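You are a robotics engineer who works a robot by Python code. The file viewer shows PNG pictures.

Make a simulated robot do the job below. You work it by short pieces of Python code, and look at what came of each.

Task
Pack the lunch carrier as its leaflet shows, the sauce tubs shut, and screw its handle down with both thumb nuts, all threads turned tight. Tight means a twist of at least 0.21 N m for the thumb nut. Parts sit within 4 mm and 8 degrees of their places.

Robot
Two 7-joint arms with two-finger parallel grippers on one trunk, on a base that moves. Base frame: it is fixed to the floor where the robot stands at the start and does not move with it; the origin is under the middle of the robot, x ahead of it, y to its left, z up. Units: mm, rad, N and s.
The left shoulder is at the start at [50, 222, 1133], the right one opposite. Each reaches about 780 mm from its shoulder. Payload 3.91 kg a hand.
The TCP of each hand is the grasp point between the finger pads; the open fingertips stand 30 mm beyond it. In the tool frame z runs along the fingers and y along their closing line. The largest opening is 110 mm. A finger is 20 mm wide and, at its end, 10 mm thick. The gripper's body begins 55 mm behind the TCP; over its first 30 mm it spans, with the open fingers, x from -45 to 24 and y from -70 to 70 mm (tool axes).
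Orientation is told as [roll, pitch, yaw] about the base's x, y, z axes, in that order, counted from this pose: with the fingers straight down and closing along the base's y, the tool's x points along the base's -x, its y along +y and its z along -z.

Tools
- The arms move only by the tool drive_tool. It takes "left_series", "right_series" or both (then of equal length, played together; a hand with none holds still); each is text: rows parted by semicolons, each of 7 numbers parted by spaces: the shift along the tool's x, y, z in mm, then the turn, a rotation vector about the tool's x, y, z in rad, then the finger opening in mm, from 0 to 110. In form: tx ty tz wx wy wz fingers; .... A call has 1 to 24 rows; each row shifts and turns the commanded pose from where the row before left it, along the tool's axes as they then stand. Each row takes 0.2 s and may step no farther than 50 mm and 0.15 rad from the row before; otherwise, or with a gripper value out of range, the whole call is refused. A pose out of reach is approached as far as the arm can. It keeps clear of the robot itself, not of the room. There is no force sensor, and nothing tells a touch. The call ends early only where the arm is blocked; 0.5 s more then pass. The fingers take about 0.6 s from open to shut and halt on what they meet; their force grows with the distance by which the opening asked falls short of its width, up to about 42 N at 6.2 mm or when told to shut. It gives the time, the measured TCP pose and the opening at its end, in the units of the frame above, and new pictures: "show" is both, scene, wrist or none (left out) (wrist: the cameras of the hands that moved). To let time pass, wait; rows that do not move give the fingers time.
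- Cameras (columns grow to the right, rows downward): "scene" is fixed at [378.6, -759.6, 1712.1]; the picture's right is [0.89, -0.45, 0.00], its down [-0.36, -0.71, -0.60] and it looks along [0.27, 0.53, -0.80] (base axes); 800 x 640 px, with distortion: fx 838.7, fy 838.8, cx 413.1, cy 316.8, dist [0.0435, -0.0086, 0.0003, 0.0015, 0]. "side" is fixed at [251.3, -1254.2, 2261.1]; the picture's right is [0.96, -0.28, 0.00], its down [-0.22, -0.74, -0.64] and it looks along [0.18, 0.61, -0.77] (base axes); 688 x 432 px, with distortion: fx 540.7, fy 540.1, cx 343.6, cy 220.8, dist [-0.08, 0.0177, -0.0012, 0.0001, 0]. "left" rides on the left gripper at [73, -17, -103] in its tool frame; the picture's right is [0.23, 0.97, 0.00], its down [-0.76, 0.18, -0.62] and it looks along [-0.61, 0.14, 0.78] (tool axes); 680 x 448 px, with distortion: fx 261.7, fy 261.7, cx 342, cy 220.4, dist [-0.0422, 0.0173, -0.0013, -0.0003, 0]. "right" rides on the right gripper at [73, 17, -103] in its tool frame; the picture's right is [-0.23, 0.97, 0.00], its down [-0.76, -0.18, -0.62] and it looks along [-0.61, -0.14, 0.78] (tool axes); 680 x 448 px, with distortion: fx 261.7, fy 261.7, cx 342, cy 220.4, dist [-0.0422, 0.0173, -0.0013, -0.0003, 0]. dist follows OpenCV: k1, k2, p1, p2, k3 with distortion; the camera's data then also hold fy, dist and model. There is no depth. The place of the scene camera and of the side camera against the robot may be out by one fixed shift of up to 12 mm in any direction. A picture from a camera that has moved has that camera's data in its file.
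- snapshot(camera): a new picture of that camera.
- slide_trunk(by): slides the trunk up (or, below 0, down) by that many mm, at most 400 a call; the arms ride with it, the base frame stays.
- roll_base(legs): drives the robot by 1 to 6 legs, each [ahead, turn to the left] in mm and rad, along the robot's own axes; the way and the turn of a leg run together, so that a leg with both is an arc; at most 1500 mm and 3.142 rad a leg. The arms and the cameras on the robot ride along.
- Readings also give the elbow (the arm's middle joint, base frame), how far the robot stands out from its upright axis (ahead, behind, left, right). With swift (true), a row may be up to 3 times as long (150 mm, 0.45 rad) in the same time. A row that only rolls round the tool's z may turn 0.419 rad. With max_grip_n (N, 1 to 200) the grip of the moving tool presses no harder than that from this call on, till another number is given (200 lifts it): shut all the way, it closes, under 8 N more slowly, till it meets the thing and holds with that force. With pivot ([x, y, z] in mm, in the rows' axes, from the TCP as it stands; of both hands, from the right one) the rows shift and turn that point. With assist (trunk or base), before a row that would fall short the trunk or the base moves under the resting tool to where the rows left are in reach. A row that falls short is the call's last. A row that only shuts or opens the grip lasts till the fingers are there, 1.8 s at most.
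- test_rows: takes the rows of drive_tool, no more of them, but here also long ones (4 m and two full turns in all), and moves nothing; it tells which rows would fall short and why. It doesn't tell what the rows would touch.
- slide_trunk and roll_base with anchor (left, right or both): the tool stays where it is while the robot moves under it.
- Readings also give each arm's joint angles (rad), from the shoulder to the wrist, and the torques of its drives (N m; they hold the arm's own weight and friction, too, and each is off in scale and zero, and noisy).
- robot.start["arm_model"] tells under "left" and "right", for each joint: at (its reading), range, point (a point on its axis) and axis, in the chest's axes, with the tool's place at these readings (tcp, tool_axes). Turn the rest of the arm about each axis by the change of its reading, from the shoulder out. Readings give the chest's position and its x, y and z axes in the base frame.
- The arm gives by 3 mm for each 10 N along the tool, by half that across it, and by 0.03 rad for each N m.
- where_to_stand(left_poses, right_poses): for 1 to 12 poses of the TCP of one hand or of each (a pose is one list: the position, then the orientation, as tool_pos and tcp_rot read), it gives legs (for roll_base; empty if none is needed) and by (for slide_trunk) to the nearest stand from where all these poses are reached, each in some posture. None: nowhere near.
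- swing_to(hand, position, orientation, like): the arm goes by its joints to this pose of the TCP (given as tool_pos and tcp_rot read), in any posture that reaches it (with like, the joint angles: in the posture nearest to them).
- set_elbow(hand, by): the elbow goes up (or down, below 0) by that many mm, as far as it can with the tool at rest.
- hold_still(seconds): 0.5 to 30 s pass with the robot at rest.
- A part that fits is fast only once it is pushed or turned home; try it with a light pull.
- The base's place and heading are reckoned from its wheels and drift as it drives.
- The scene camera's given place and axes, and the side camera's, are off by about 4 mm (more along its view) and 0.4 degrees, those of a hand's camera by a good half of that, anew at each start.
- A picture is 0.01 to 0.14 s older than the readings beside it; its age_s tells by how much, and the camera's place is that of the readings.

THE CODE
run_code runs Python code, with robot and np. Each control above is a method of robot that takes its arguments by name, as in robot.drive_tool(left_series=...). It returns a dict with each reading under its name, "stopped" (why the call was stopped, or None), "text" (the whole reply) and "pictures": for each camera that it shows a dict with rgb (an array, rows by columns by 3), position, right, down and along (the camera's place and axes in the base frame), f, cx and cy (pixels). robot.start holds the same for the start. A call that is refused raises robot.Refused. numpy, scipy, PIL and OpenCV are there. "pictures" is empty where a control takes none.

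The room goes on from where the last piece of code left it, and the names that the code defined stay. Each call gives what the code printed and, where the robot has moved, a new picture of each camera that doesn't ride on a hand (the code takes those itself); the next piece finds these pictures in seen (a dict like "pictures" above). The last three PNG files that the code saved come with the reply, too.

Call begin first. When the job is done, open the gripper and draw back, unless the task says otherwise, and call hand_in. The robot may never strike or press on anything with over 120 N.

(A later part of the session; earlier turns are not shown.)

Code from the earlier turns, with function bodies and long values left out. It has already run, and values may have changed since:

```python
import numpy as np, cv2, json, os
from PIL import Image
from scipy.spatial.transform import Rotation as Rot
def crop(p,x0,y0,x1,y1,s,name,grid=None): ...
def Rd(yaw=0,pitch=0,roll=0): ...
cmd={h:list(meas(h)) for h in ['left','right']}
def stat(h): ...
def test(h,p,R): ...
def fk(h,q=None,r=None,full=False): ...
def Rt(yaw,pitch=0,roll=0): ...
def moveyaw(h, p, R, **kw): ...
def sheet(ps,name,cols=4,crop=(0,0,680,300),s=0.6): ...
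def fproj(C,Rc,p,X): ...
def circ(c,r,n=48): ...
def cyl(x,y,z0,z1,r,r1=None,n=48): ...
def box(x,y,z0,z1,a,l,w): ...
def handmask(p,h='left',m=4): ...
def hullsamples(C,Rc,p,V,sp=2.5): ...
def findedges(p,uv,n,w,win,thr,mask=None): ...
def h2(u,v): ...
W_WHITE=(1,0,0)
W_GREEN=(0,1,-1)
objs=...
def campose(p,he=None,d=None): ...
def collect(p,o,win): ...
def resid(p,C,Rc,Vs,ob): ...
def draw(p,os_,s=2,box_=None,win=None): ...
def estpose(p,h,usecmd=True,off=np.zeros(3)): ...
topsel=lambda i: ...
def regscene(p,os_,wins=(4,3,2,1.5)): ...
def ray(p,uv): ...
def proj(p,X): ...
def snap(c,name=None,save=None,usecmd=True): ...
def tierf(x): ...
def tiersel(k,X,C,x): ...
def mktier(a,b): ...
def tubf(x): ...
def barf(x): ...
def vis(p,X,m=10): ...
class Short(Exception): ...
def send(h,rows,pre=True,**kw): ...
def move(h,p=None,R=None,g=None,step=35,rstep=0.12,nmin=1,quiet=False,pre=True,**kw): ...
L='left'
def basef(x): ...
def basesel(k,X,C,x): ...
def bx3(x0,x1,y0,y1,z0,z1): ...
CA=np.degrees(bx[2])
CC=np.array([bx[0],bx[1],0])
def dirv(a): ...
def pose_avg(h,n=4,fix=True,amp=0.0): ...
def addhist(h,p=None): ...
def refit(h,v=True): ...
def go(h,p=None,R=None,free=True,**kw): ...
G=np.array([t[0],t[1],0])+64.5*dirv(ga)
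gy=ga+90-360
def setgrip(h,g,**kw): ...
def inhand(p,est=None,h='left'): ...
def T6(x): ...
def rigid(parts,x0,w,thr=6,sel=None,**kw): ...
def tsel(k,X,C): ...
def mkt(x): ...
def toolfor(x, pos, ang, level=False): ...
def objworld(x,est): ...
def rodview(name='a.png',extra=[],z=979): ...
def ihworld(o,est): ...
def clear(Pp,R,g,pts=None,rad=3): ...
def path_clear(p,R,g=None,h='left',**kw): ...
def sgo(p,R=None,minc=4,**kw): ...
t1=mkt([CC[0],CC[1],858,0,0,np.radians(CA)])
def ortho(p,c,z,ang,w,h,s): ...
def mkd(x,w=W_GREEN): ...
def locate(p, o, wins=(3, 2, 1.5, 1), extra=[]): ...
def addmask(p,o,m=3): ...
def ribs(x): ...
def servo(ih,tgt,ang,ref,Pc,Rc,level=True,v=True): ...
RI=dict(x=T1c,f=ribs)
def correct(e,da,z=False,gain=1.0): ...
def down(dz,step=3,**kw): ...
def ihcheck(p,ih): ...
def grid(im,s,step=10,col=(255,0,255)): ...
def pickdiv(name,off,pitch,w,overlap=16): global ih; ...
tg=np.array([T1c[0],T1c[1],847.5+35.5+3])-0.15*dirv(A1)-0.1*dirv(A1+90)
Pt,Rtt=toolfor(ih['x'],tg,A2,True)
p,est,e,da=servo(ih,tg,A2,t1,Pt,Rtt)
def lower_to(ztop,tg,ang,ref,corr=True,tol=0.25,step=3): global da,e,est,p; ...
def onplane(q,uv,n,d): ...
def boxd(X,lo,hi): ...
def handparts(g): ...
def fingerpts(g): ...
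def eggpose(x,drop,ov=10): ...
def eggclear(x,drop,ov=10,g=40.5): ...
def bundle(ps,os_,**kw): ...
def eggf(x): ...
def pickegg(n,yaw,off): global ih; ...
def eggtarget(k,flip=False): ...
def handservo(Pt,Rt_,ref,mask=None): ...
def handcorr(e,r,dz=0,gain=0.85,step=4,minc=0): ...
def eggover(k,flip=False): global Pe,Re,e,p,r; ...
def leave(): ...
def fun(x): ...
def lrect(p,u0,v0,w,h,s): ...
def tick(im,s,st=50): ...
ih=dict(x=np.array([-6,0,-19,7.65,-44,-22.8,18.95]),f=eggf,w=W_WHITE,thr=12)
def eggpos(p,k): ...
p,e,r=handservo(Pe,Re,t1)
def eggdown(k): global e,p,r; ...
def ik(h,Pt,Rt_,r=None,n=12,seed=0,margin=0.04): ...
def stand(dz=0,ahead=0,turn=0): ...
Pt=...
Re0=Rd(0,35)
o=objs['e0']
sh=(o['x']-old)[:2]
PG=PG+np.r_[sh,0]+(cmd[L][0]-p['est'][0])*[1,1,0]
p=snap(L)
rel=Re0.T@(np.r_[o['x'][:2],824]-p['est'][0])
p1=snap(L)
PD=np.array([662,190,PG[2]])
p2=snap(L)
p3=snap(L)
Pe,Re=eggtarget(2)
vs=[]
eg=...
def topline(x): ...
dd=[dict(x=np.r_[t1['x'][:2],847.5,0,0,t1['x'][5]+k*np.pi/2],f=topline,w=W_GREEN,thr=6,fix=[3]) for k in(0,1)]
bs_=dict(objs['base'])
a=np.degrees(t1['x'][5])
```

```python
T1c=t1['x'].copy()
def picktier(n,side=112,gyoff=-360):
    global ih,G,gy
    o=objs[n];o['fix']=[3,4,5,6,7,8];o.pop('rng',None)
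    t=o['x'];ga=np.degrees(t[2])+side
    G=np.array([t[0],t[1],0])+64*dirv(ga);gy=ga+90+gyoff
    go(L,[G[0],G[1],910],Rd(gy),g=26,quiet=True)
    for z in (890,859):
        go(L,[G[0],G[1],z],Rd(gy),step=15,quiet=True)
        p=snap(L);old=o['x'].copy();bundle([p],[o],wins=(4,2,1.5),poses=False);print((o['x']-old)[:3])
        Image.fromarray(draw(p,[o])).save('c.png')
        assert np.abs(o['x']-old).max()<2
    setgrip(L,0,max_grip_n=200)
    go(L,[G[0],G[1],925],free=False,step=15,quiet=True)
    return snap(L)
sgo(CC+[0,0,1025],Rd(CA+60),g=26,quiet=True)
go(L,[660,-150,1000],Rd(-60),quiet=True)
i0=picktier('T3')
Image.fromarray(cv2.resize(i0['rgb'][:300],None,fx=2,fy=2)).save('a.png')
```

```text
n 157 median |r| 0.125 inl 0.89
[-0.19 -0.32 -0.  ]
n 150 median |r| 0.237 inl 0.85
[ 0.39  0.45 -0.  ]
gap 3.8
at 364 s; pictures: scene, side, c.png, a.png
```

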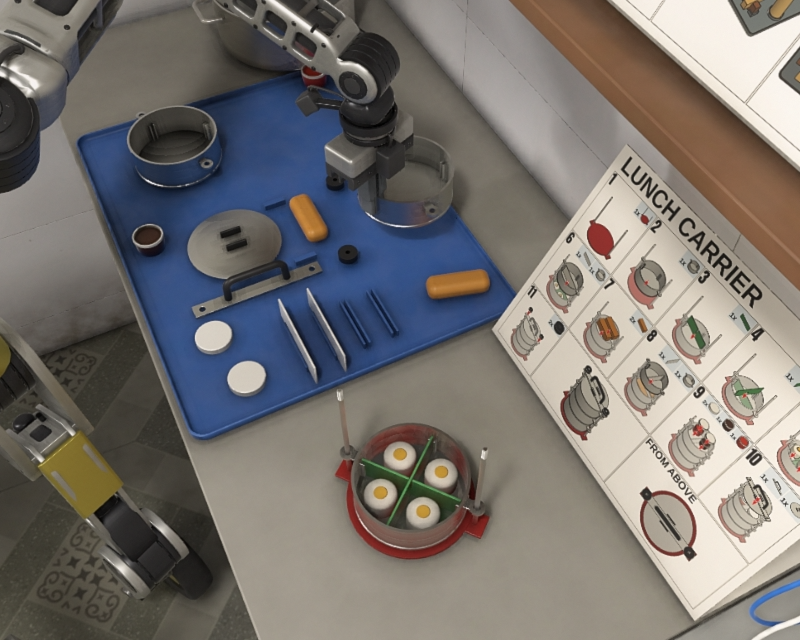

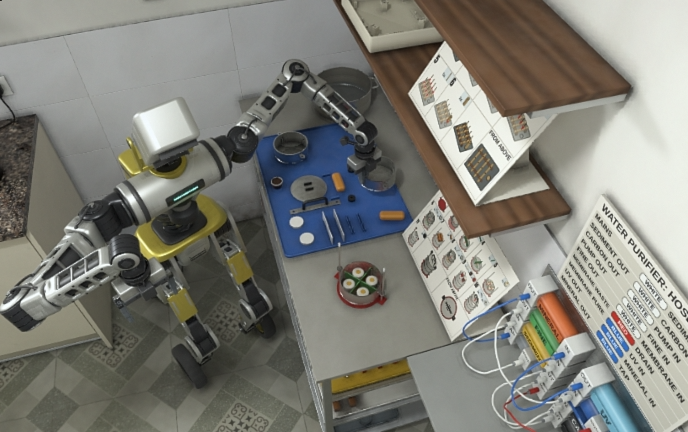

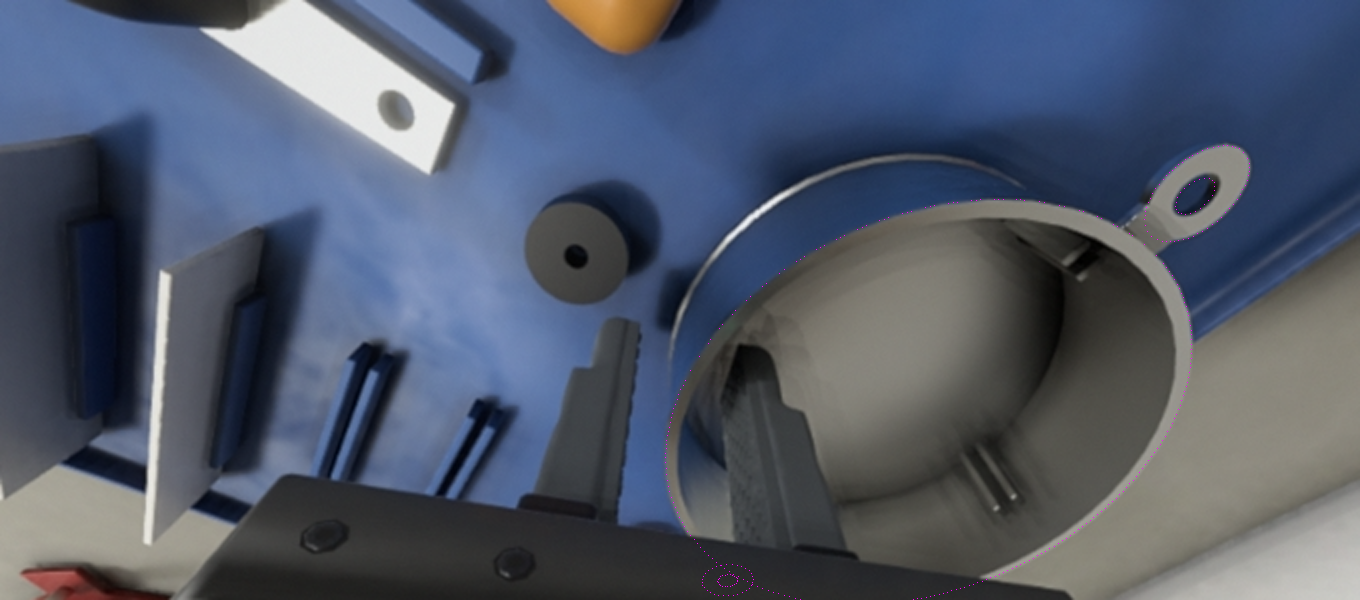

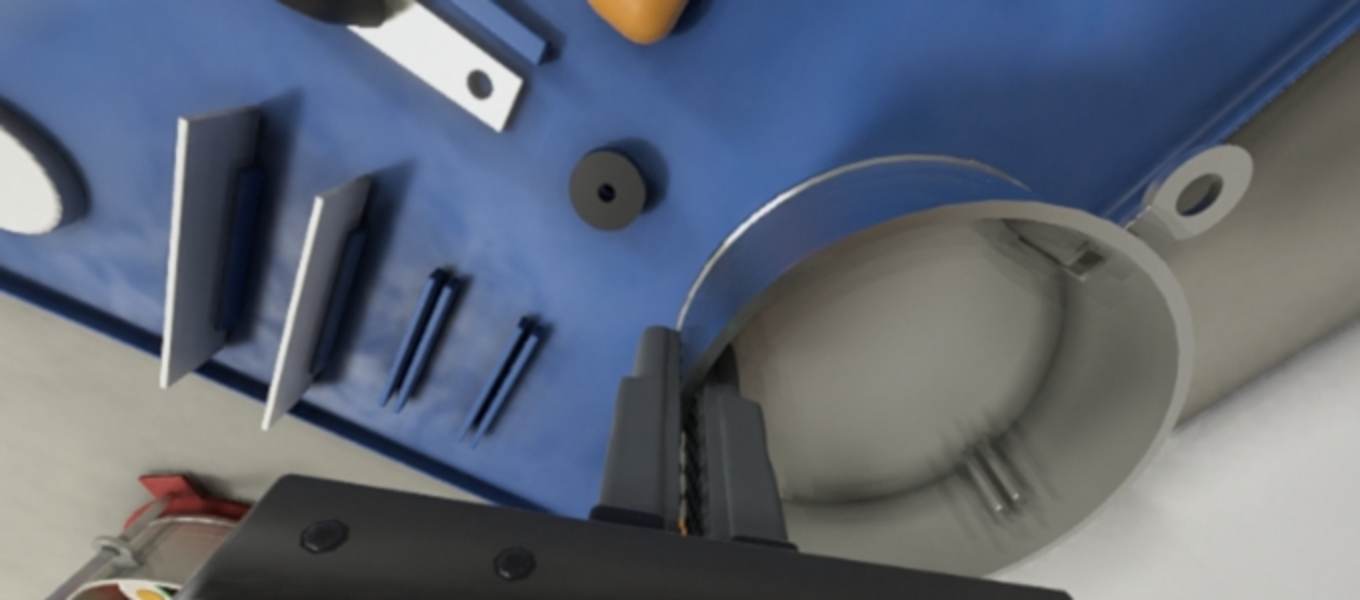

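```python
bs_['x'][:4]=[CC[0]+0.3,CC[1]-0.15,np.radians(CA),806]
RC=np.r_[bs_['x'][:2],0]
def tiermask(o): return dict(x=o['x'],f=lambda x:[cyl(0,0,-52,0,66.5)@T6(x).T+x[:3]]+o['f'](x)[2:4])
def tierover(i0,refs):
    global ih,Pt,Rtt,p,est,e,da
    go(L,[640,-20,1000],Rd(-120),free=False,quiet=True);i1=snap(L)
    go(L,[620,-150,1070],Rd(-200),free=False,quiet=True);i2=snap(L)
    ih=mkt([0.5,63.8,-2.4,0,0,np.radians(157.5)])
    bundle([inhand(q) for q in (i0,i1,i2)],[ih],wins=(4,2,1.5,1),poses=False);print(ih['x'][:3],np.degrees(ih['x'][3:]))
    tg=RC+[0,0,982+12.2]
    Pt,Rtt=toolfor(ih['x'],tg,CA)
    go(L,[Pt[0],Pt[1],1052],Rtt,free=False,quiet=True)
    go(L,Pt+[0,0,12],Rtt,free=False,quiet=True,step=15)
    for dz in (-10,-2):
        p,est,e,da=tservo(tg,refs);ee=e*[1,1,0]
        go(L,cmd[L][0]-0.85*ee+[0,0,dz],free=False,quiet=True,step=5)
    p,est,e,da=tservo(tg,refs)
    rodview('a.png')
def tservo(tg,refs):
    p=snap(L);addmask(p,tiermask(ih));est=locate(p,refs[0],extra=refs[1:])
    c,R=objworld(ih['x'],est);a=np.degrees(np.arctan2(R[1,0],R[0,0]));da=(a-CA+90)%180-90;e=c-tg
    print('err',e,'dang %.2f'%da,'tilt',np.degrees(R[:2,2]),'hand-cmd',est[0]-cmd[L][0],'d',p['d'][:3]);return p,est,e,da
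tierover(i0,[bs_,t1])
Image.fromarray(draw(p,[bs_,t1],s=3,box_=(300,0,680,200))).save('b.png')
```

```text
n 786 median |r| 0.202 inl 0.93
[ 0.56 63.48 -1.17] [ -0.28   0.14 158.13]
err [-0.3   0.85  9.98] dang -0.24 tilt [-0.54 -0.14] hand-cmd [-0.07  0.71 -1.89] d [ 0.66  0.87 -1.09]
err [0.92 0.54 0.41] dang -0.14 tilt [-0.61 -0.07] hand-cmd [ 0.8   1.18 -1.49] d [-0.03  0.1  -0.69]
err [-0.02 -0.37 -2.06] dang -0.15 tilt [-0.54 -0.11] hand-cmd [ 0.65  0.73 -1.96] d [ 0.68  0.25 -0.65]
at 373 s; pictures: scene, side, a.png, b.png
```

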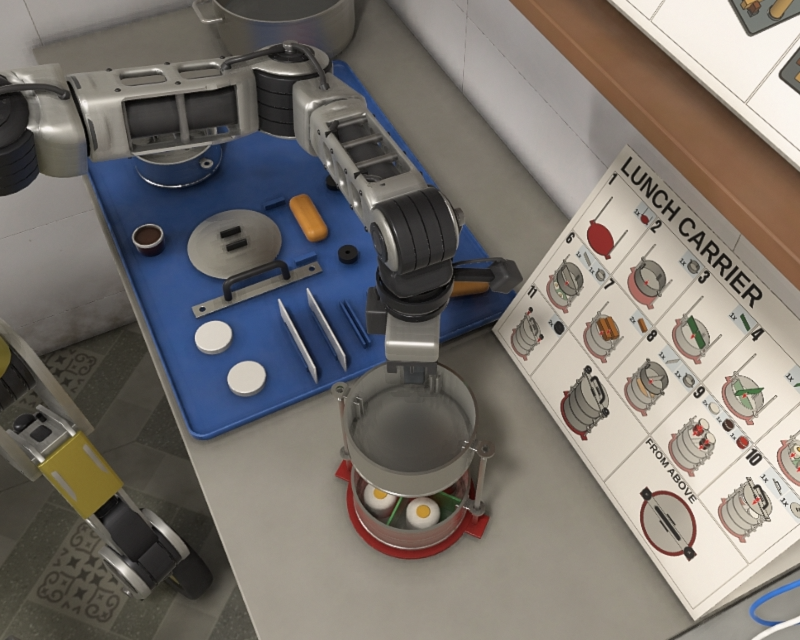

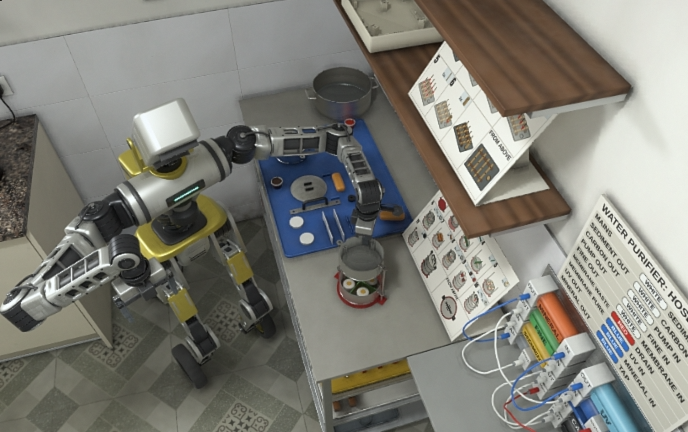

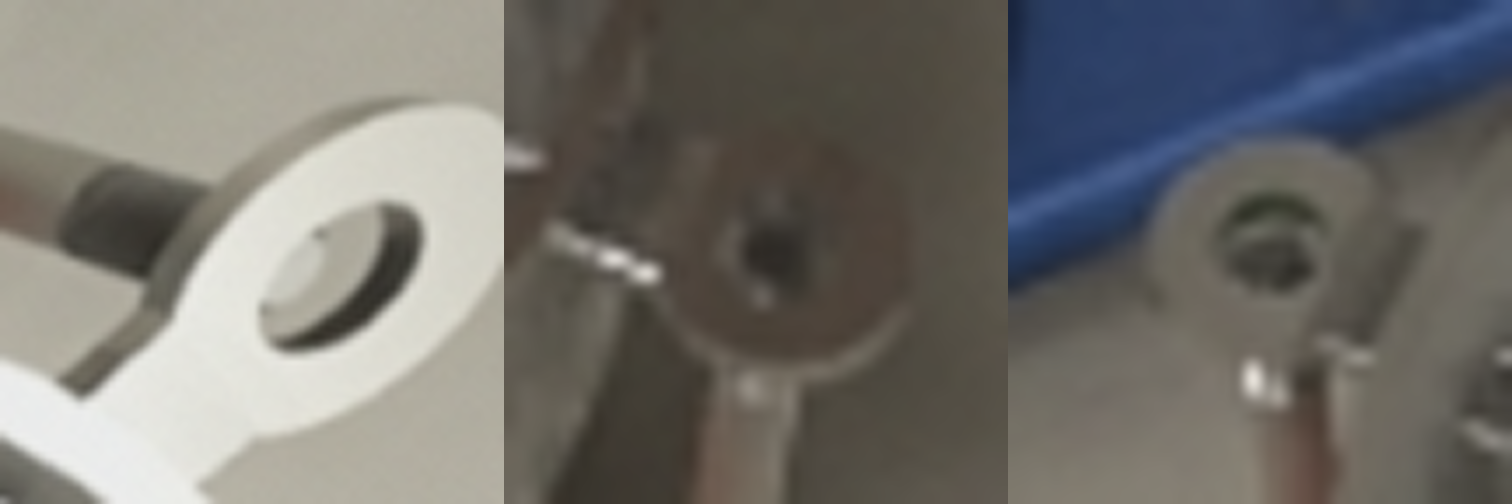

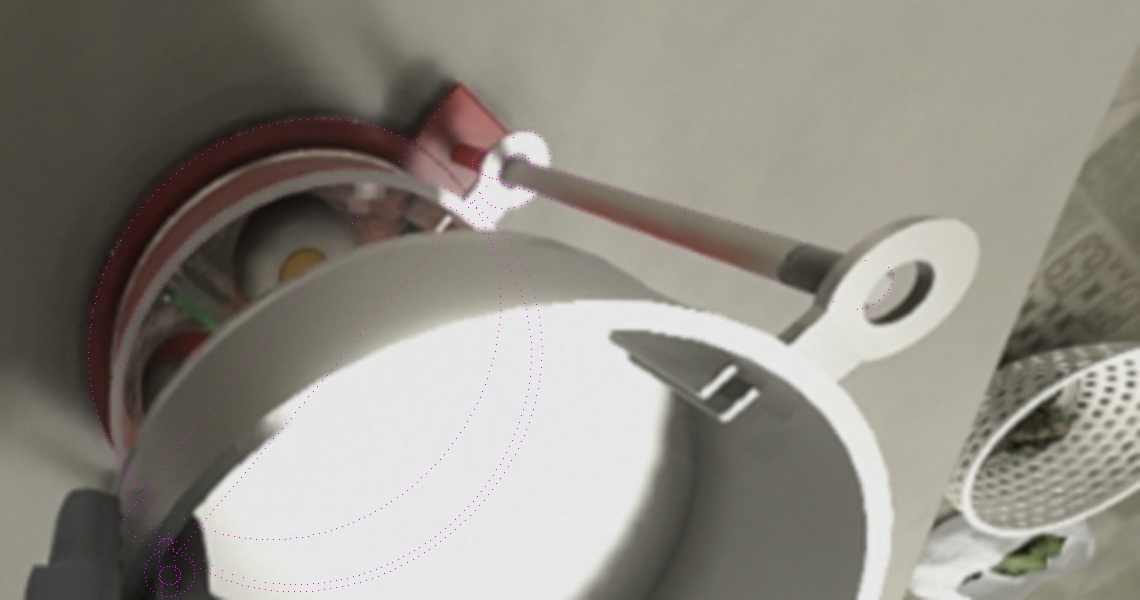

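```python
def tchk(p):
    chk=mkt(ih['x']);q=inhand(p);q['mask']=handmask(p);bundle([q],[chk],wins=(2,1.5,1),poses=False,verbose=False);d=chk['x']-ih['x'];print('  in-hand',d[:3],np.degrees(d[3:]));return np.abs(np.degrees(d[3:])).max()
def tierdown(below,refs):
    global p,est,e,da
    tg=np.r_[(below['x'][:2]*0.7+RC[:2]*0.3),below['x'][2]+49]
    go(L,cmd[L][0]-[0,0,10],free=False,quiet=True,step=3)
    p,j=rodview('a.png');assert tchk(p)<1.0
    p,est,e,da=tservo(tg,refs)
    for z in (10,4.5,1.5,-1.5):
        if z>e[2]: continue
        go(L,cmd[L][0]-0.7*e*[1,1,0]*(z>3)+[0,0,z-e[2]],free=False,quiet=True,step=10 if z==10 else 2)
        p,est,e,da=tservo(tg,refs);tchk(p)
        if e[2]>z+1.3 and z<4: break
    crop(p,300,0,680,260,3,'b.png')
tierdown(t1,[bs_,t1])
```

```text
in-hand [ 0.05 -0.07 -0.28] [ 0.26  0.06 -0.07]
err [-0.28  0.15 74.82] dang -0.25 tilt [-0.48 -0.06] hand-cmd [ 0.56  0.69 -1.87] d [ 0.52  0.04 -0.94]
err [-0.19  0.39  9.53] dang -0.23 tilt [-0.49 -0.08] hand-cmd [ 0.43  1.04 -2.31] d [ 0.41  0.5  -1.01]
  in-hand [ 0.08  0.16 -0.56] [ 0.39  0.05 -0.01]
err [-0.06 -0.61  4.46] dang -0.21 tilt [-0.48 -0.19] hand-cmd [ 0.42  0.32 -2.25] d [-0.17 -0.09 -0.91]
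  in-hand [ 0.09  0.16 -0.56] [0.41 0.06 0.02]
err [ 0.22 -0.44  1.94] dang -0.21 tilt [-0.49 -0.11] hand-cmd [ 0.68  0.49 -1.89] d [ 0.44 -0.17 -0.77]
  in-hand [ 0.07  0.04 -0.42] [ 0.37  0.07 -0.01]
err [ 0.34 -0.36 -0.87] dang -0.23 tilt [-0.32 -0.  ] hand-cmd [ 0.84  0.57 -1.46] d [ 0.86 -0.15 -1.03]
  in-hand [ 0.09  0.28 -0.71] [ 0.53  0.06 -0.  ]
at 379 s; pictures: scene, side, a.png, b.png
```

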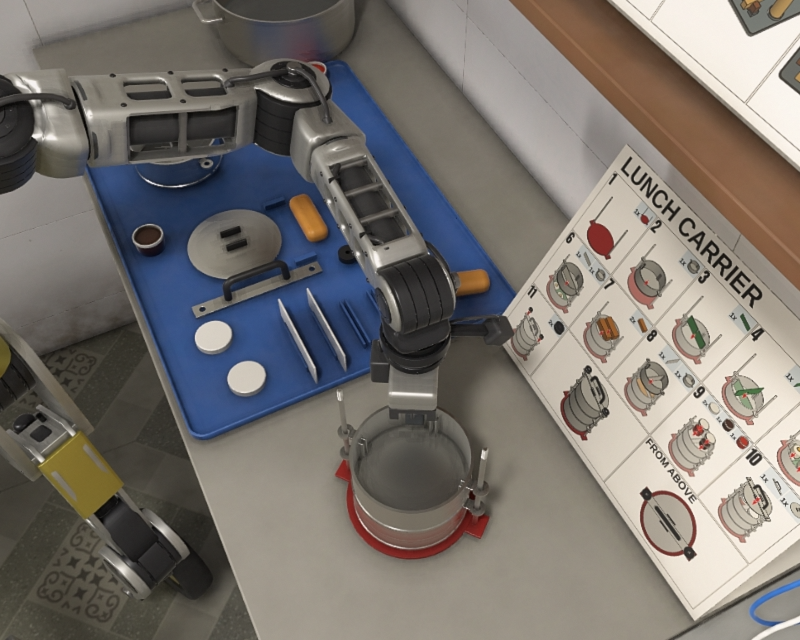

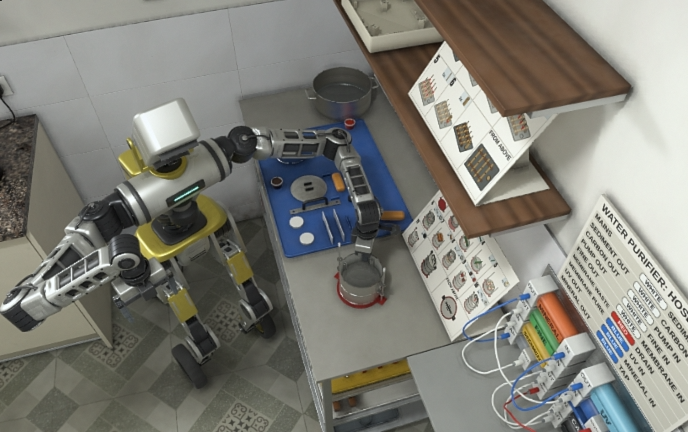

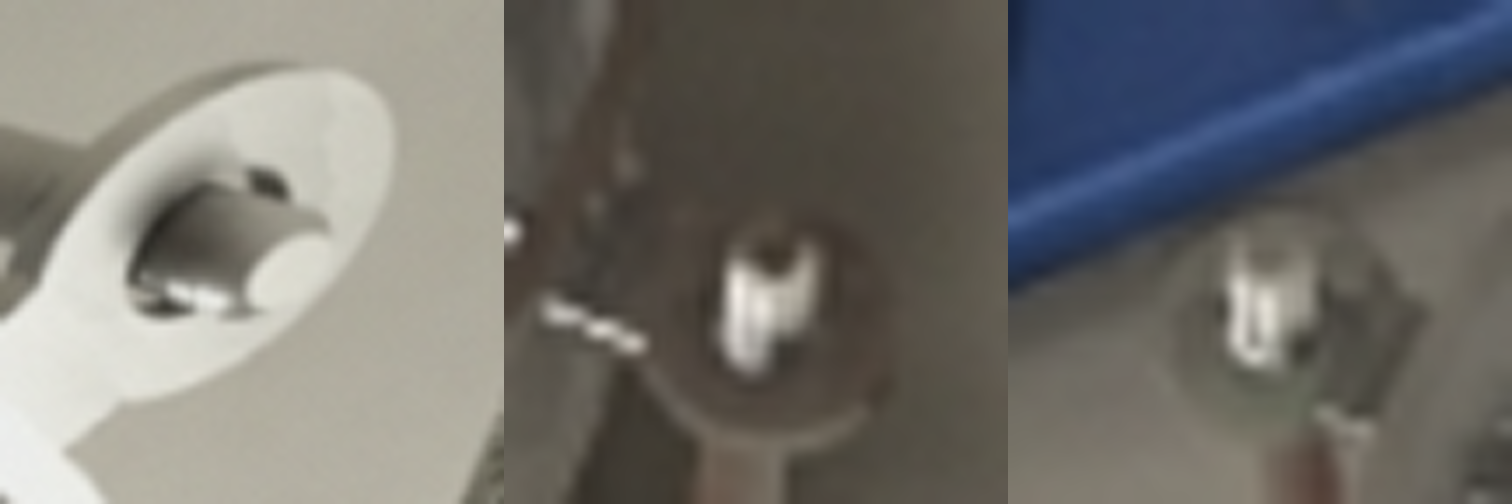

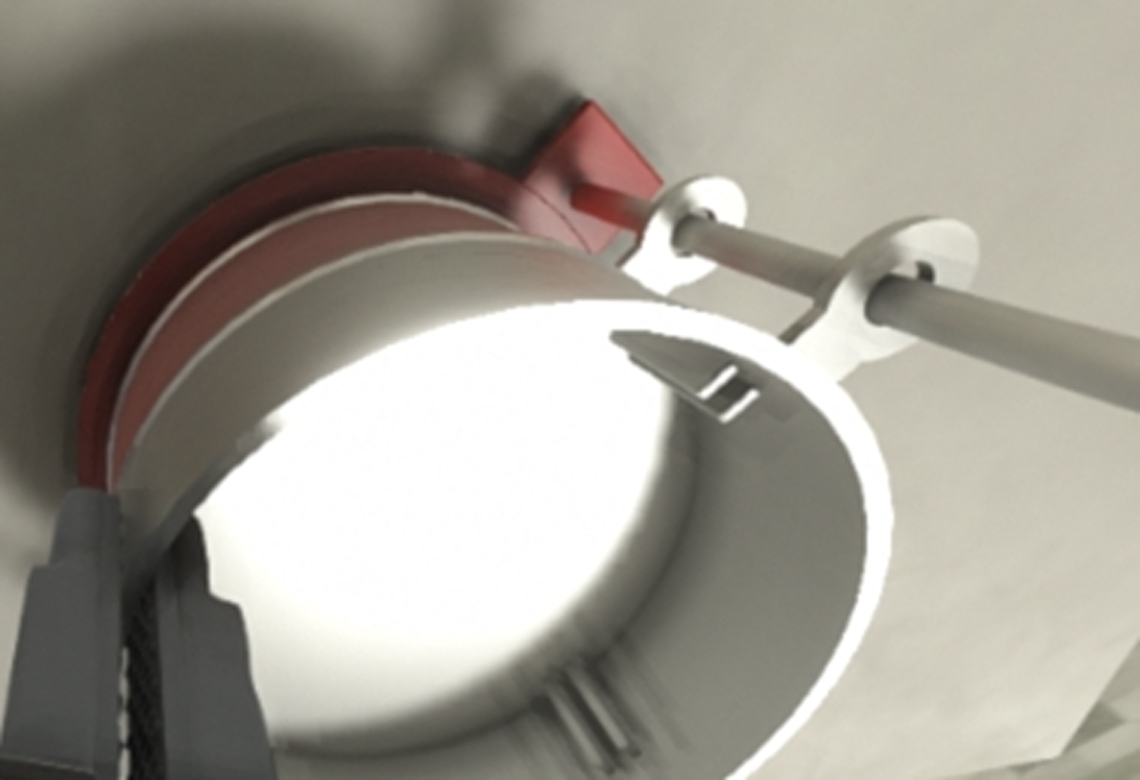

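```python
def seattier(zrim):
    setgrip(L,20)
    go(L,cmd[L][0]+[0,0,45],step=15,quiet=True)
    vs=[]
    sgo(CC+[0,0,zrim+65],Rd(CA-150),quiet=True)
    for yaw in [CA-135,CA-45,CA+45]:
        sgo(CC+[0,0,zrim+48],Rd(yaw),g=60,quiet=True);vs.append(snap(L))
    t=mkt([RC[0],RC[1],zrim,0,0,np.radians(CA)])
    bb=dict(bs_);bb['fix']=list(range(10));bb['sel']=lambda k,X,C,x:(k>1)&(X[:,2]>zrim+5)|((k<2)&bs_['sel'](k,X,C,x)&((X[:,:2]-x[:2])@(C[:2]-x[:2])>3000))
    bundle(vs,[t,bb],wins=(3,2,1.5,1));print(t['x'][:3]-RC,np.degrees(t['x'][3:])-[0,0,CA])
    sheet([draw(p,[t],s=3,box_=(200,0,500,280)) for p in vs[:2]],'a.png',cols=2,s=1)
    return t
t2=seattier(907.4)
j=snap('scene');crop(j,320,380,510,570,5,'b.png')
```

```text
gap 19.9 
n 1337 median |r| 0.176 inl 0.86
[  0.59  -1.17 906.37] [-0.01  0.03 -0.14]
at 389 s; pictures: scene, side, a.png, b.png
```

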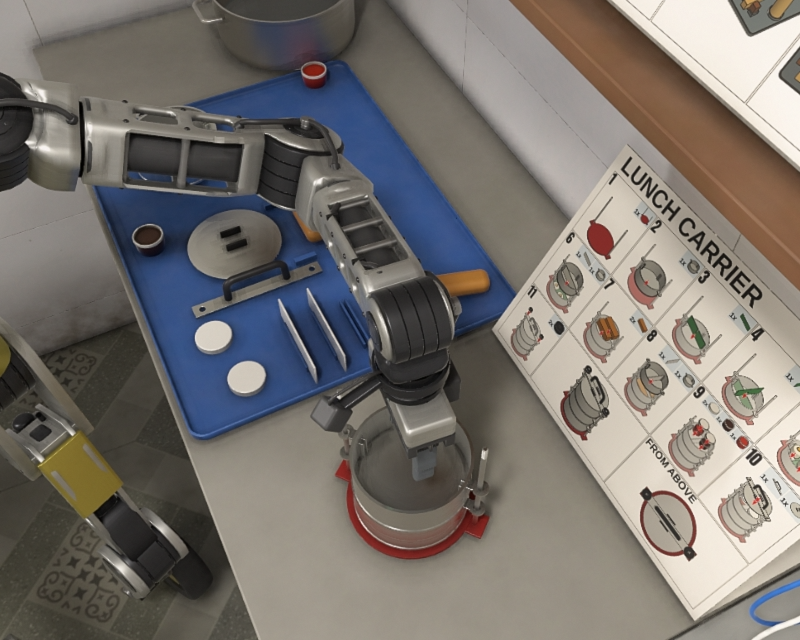

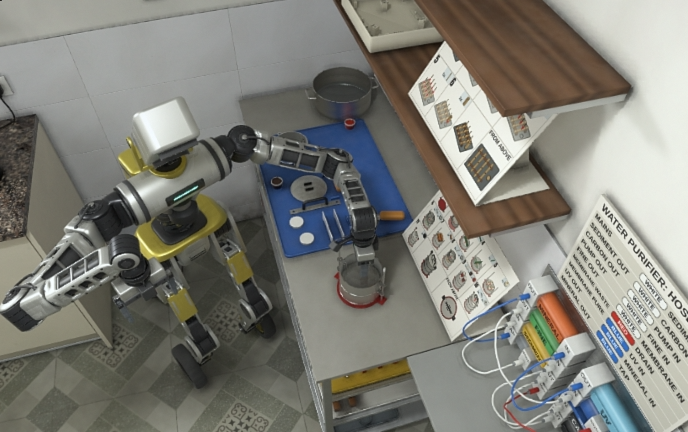

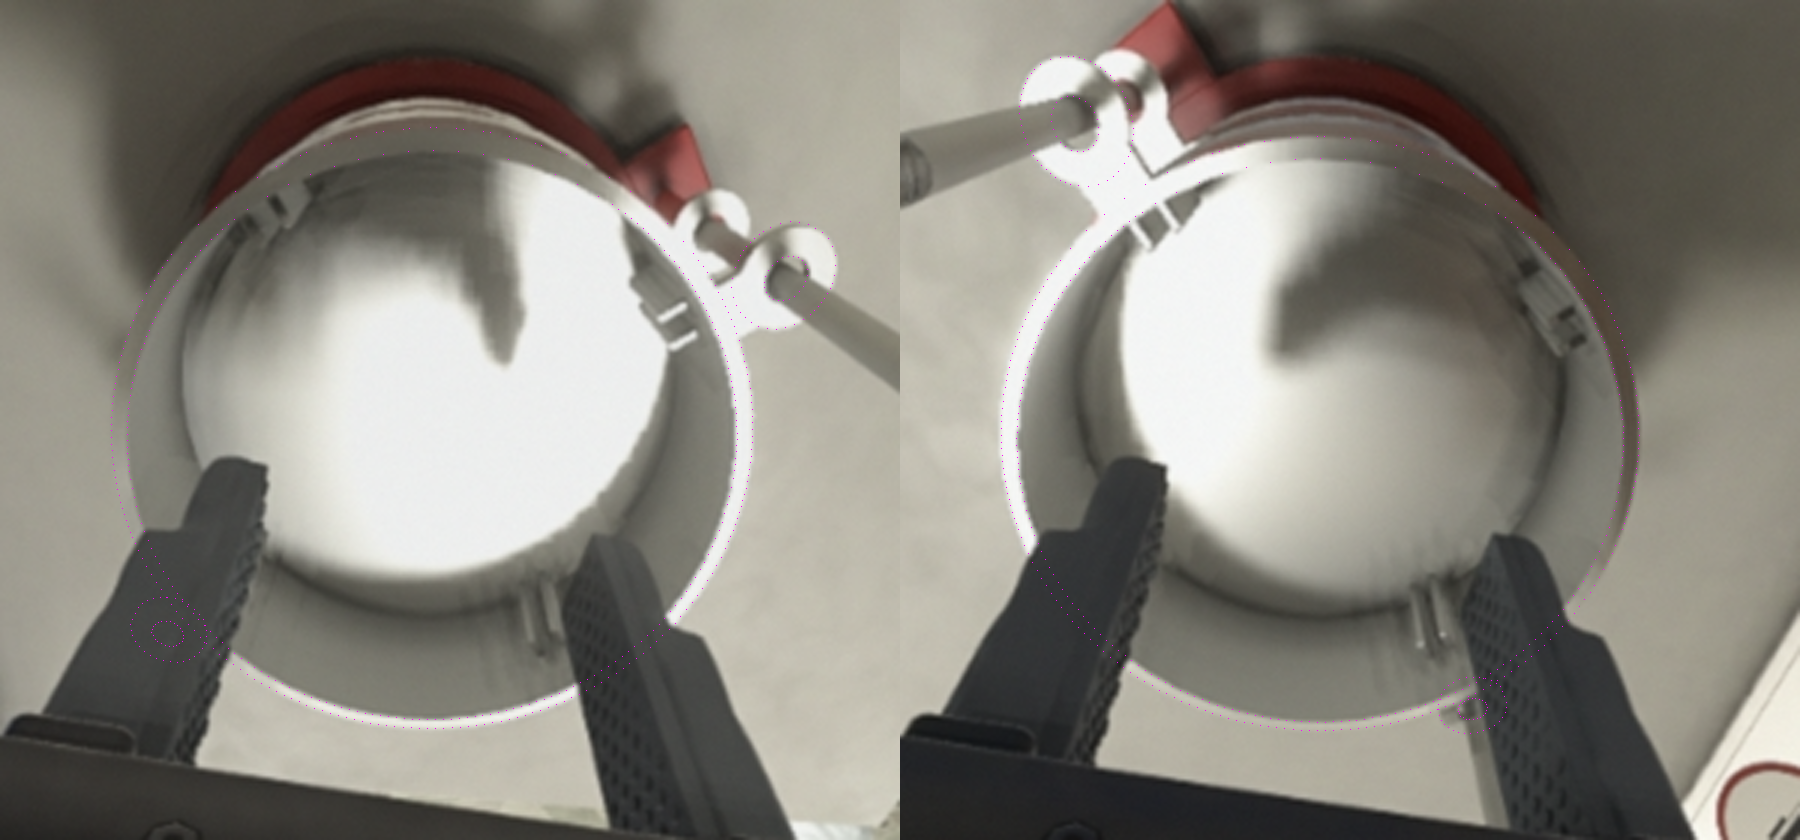

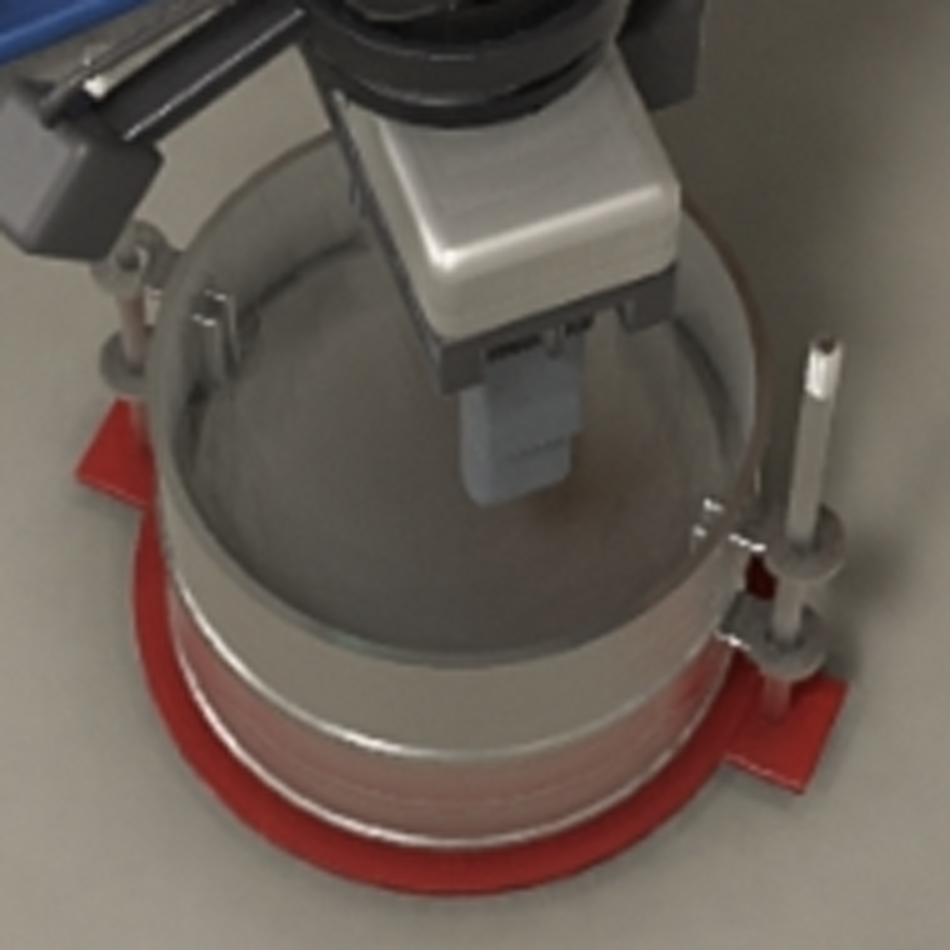

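```python
def divover(t,ang):
    global tg,p,est,e,da,Pt,Rtt
    tg=np.array([t['x'][0],t['x'][1],t['x'][2]-16.2+35.5+4])
    Pt,Rtt=toolfor(ih['x'],tg,ang,True)
    sgo([cmd[L][0][0],cmd[L][0][1],1048],Rtt,free=False,quiet=True)
    sgo([Pt[0],Pt[1],1048],Rtt,free=False,quiet=True)
    sgo(Pt+[0,0,20],Rtt,free=False,quiet=True)
    p,est,e,da=servo(ih,tg,ang,t,Pt,Rtt)
    lower_to(tg[2]+3,tg,ang,t,step=6)
    lower_to(tg[2]-1,tg,ang,t)
    RI['x']=t['x']
    Image.fromarray(draw(p,[t,RI,ihworld(ih,est)],s=4,box_=(200,0,500,260))).save('a.png')
sgo(CC+[0,0,1025],Rd(CA),g=16,quiet=True)
objs['w2']['w']=W_WHITE
pickdiv('w2',2,6,W_WHITE)
A2=np.degrees(t2['x'][5])
divover(t2,A2)
```

```text
n 46 median |r| 0.091 inl 1.0
seen shift [-0.41 -0.25  0.    0.    0.    0.    0.  ]
gap 1.4 
n 119 median |r| 0.11 inl 0.98
[  0.46   0.24 -14.  ] [ -0.53   0.   -14.13] [ 0.1  -6.05 -0.04]
err world [ 0.21  0.5  17.63] along/across -0.2638324677325345 0.46803557855581923 dang -0.16 tilt [-0.11 -0.04] hand-cmd [ 0.18  0.48 -2.37]
err world [-0.22 -0.88  3.41] along/across 0.5606972858802076 -0.7163267084443289 dang -0.24 tilt [-0.1  -0.03] hand-cmd [-0.09 -0.5  -1.96]
   top z 933.08 wanted 932.6703858778077
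err world [ 0.85  0.01 -1.04] along/across 0.5195301055269301 0.67698668656818 dang 0.31 tilt [-0.08 -0.1 ] hand-cmd [ 0.82 -0.33 -2.  ]
   top z 928.63 wanted 928.6703858778077
at 405 s; pictures: scene, side, c.png, a.png
```

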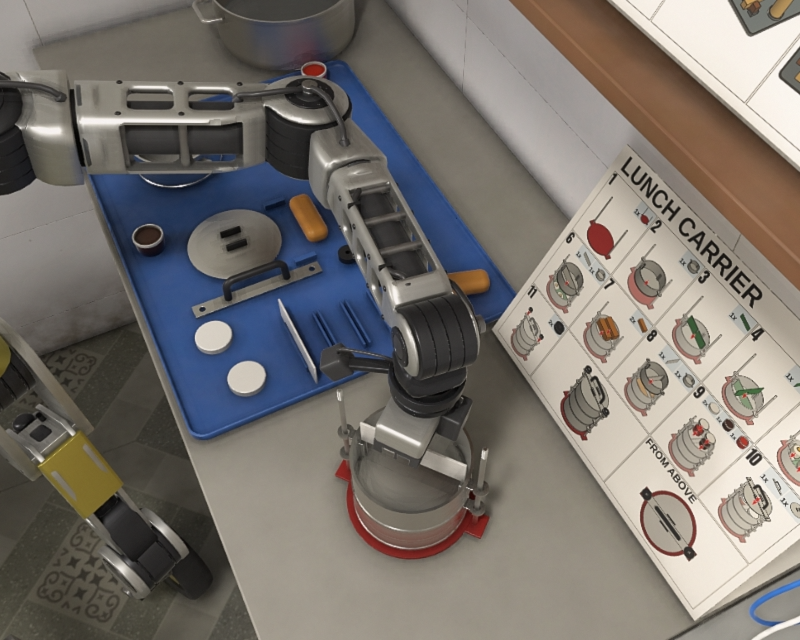

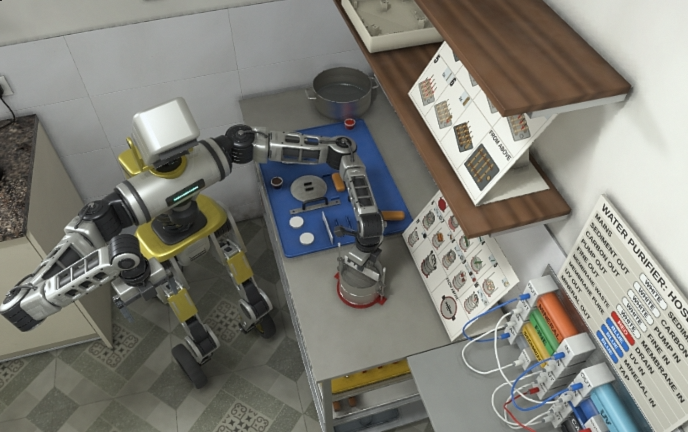

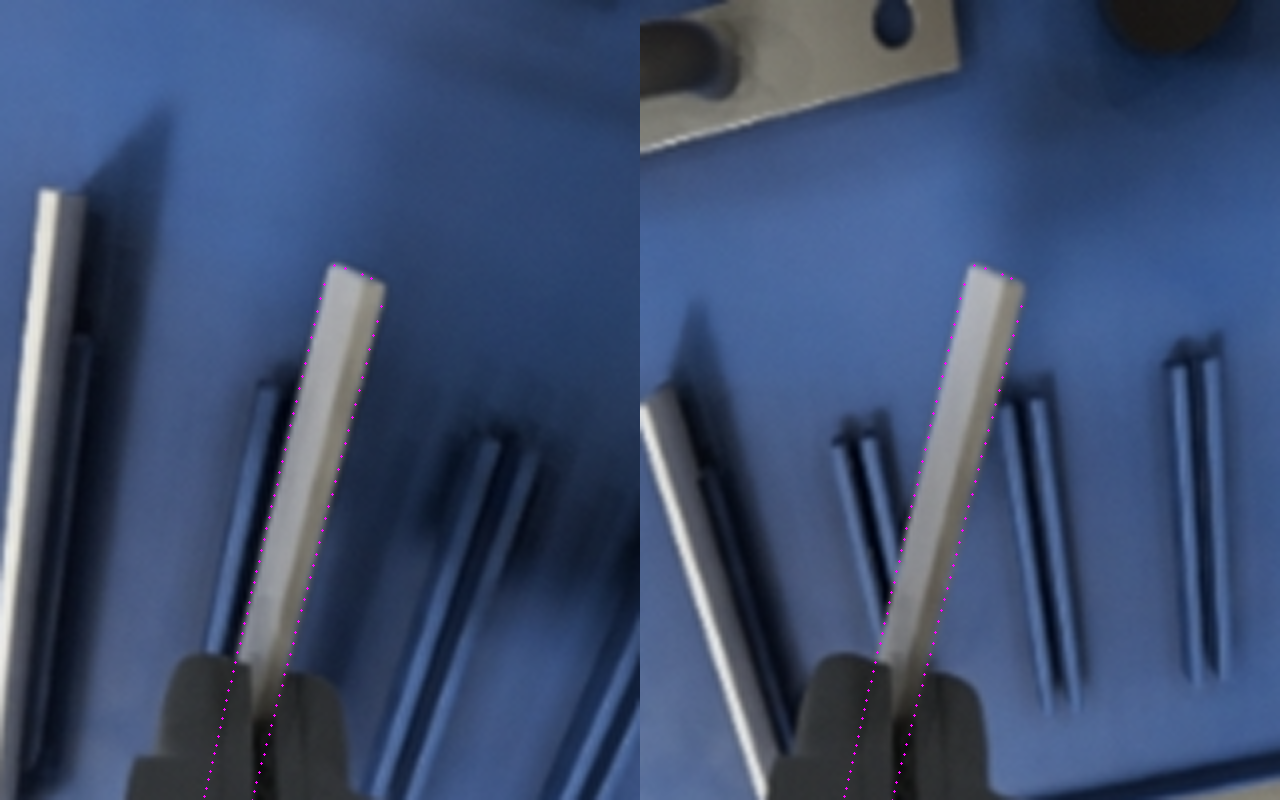

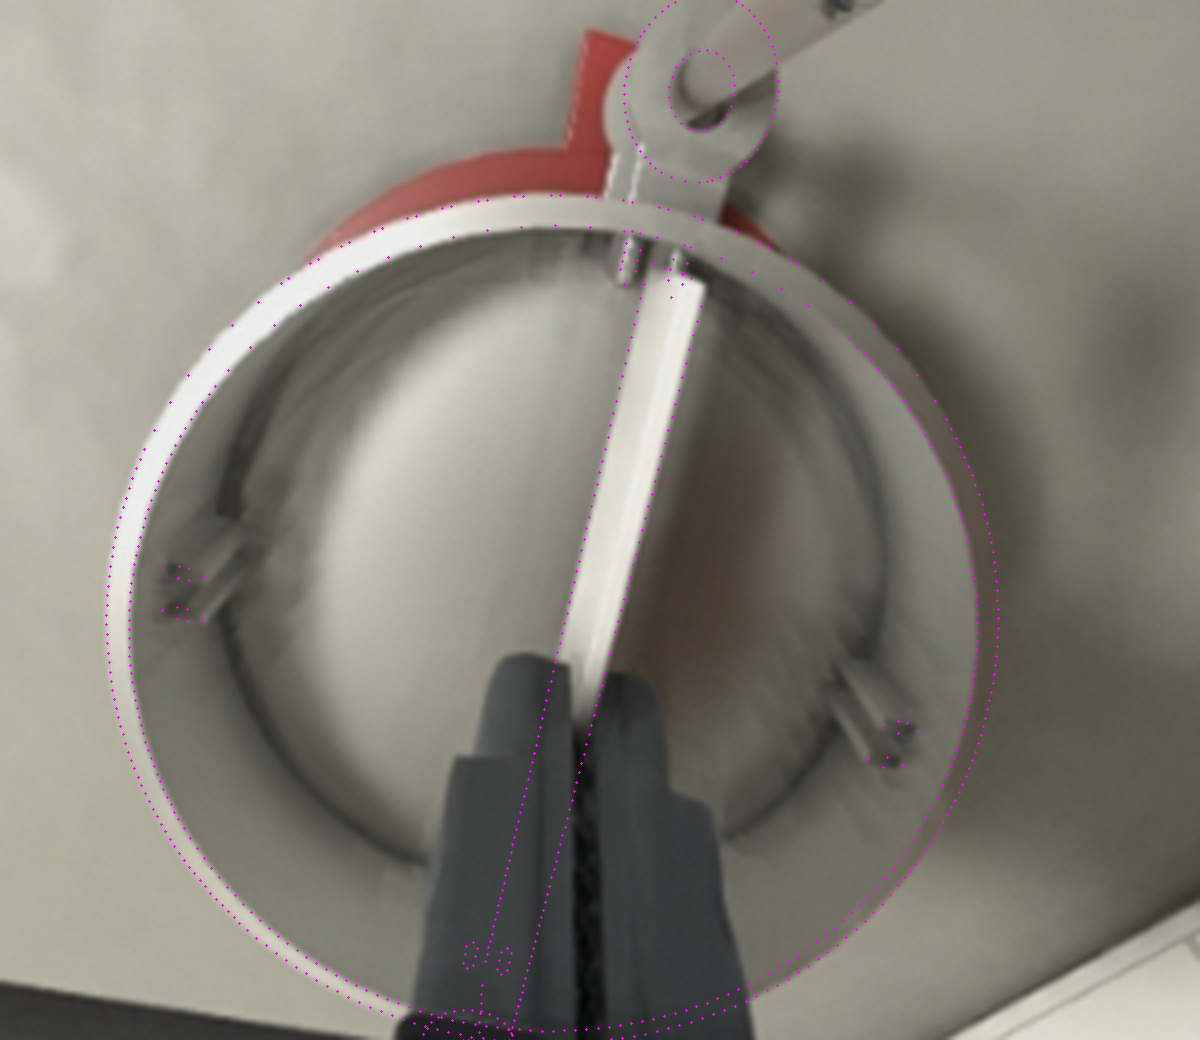

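```python
def trim(tg,ang,ref,tol=0.5,n=6):
    global p,est,e,da
    for i in range(n):
        if abs(e@dirv(ang+90))+abs(da)*1.05<tol and abs(e@dirv(ang))<1.2: return
        R=Rot.from_euler('z',-da*0.35*(abs(da)>0.2),degrees=True).as_matrix();c,_=objworld(ih['x'],cmd[L])
        go(L,c+R@(cmd[L][0]-c)-0.45*e*[1,1,0],R@cmd[L][1],free=False,quiet=True)
        p,est,e,da=servo(ih,tg,ang,ref,None,None)
def divdown(t,ang):
    trim(tg,ang,t)
    assert abs(e@dirv(ang+90))+abs(da)*1.05<0.75
    zr=t['x'][2]
    lower_to(zr-16.2+35.5-4,tg,ang,t,corr=False)
    assert e[2]+tg[2]<zr-16.2+35.5-4+1.5
    lower_to(zr-7,tg,ang,t,corr=False,step=5)
    assert e[2]+tg[2]<zr-7+1.5
    lower_to(zr-12.2,tg,ang,t,corr=False,step=2)
    crop(p,200,0,500,260,4,'a.png')
divdown(t2,A2)
```

```text
err world [-0.21  0.29 -0.59] along/across -0.3587148772664522 0.01902658406107284 dang 0.31 tilt [-0.06 -0.07] hand-cmd [ 0.16 -0.03 -1.55]
err world [-0.06  0.46 -7.67] along/across -0.40025667328693854 0.23682067863057232 dang 0.32 tilt [-0.11 -0.08] hand-cmd [ 0.29  0.14 -1.22]
   top z 922.0 wanted 921.6703858778077
err world [ -0.24  -0.5  -31.13] along/across 0.2509937712313525 -0.49487762397344076 dang 0.24 tilt [-0.07 -0.01] hand-cmd [ 0.12 -0.81 -2.05]
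   top z 898.54 wanted 899.3703858778077
err world [ -0.12  -0.18 -34.49] along/across 0.06890825751557093 -0.210739928573659 dang 0.24 tilt [-0.14 -0.02] hand-cmd [ 0.22 -0.5  -1.04]
   top z 895.18 wanted 894.1703858778077
at 409 s; pictures: scene, side, a.png
```

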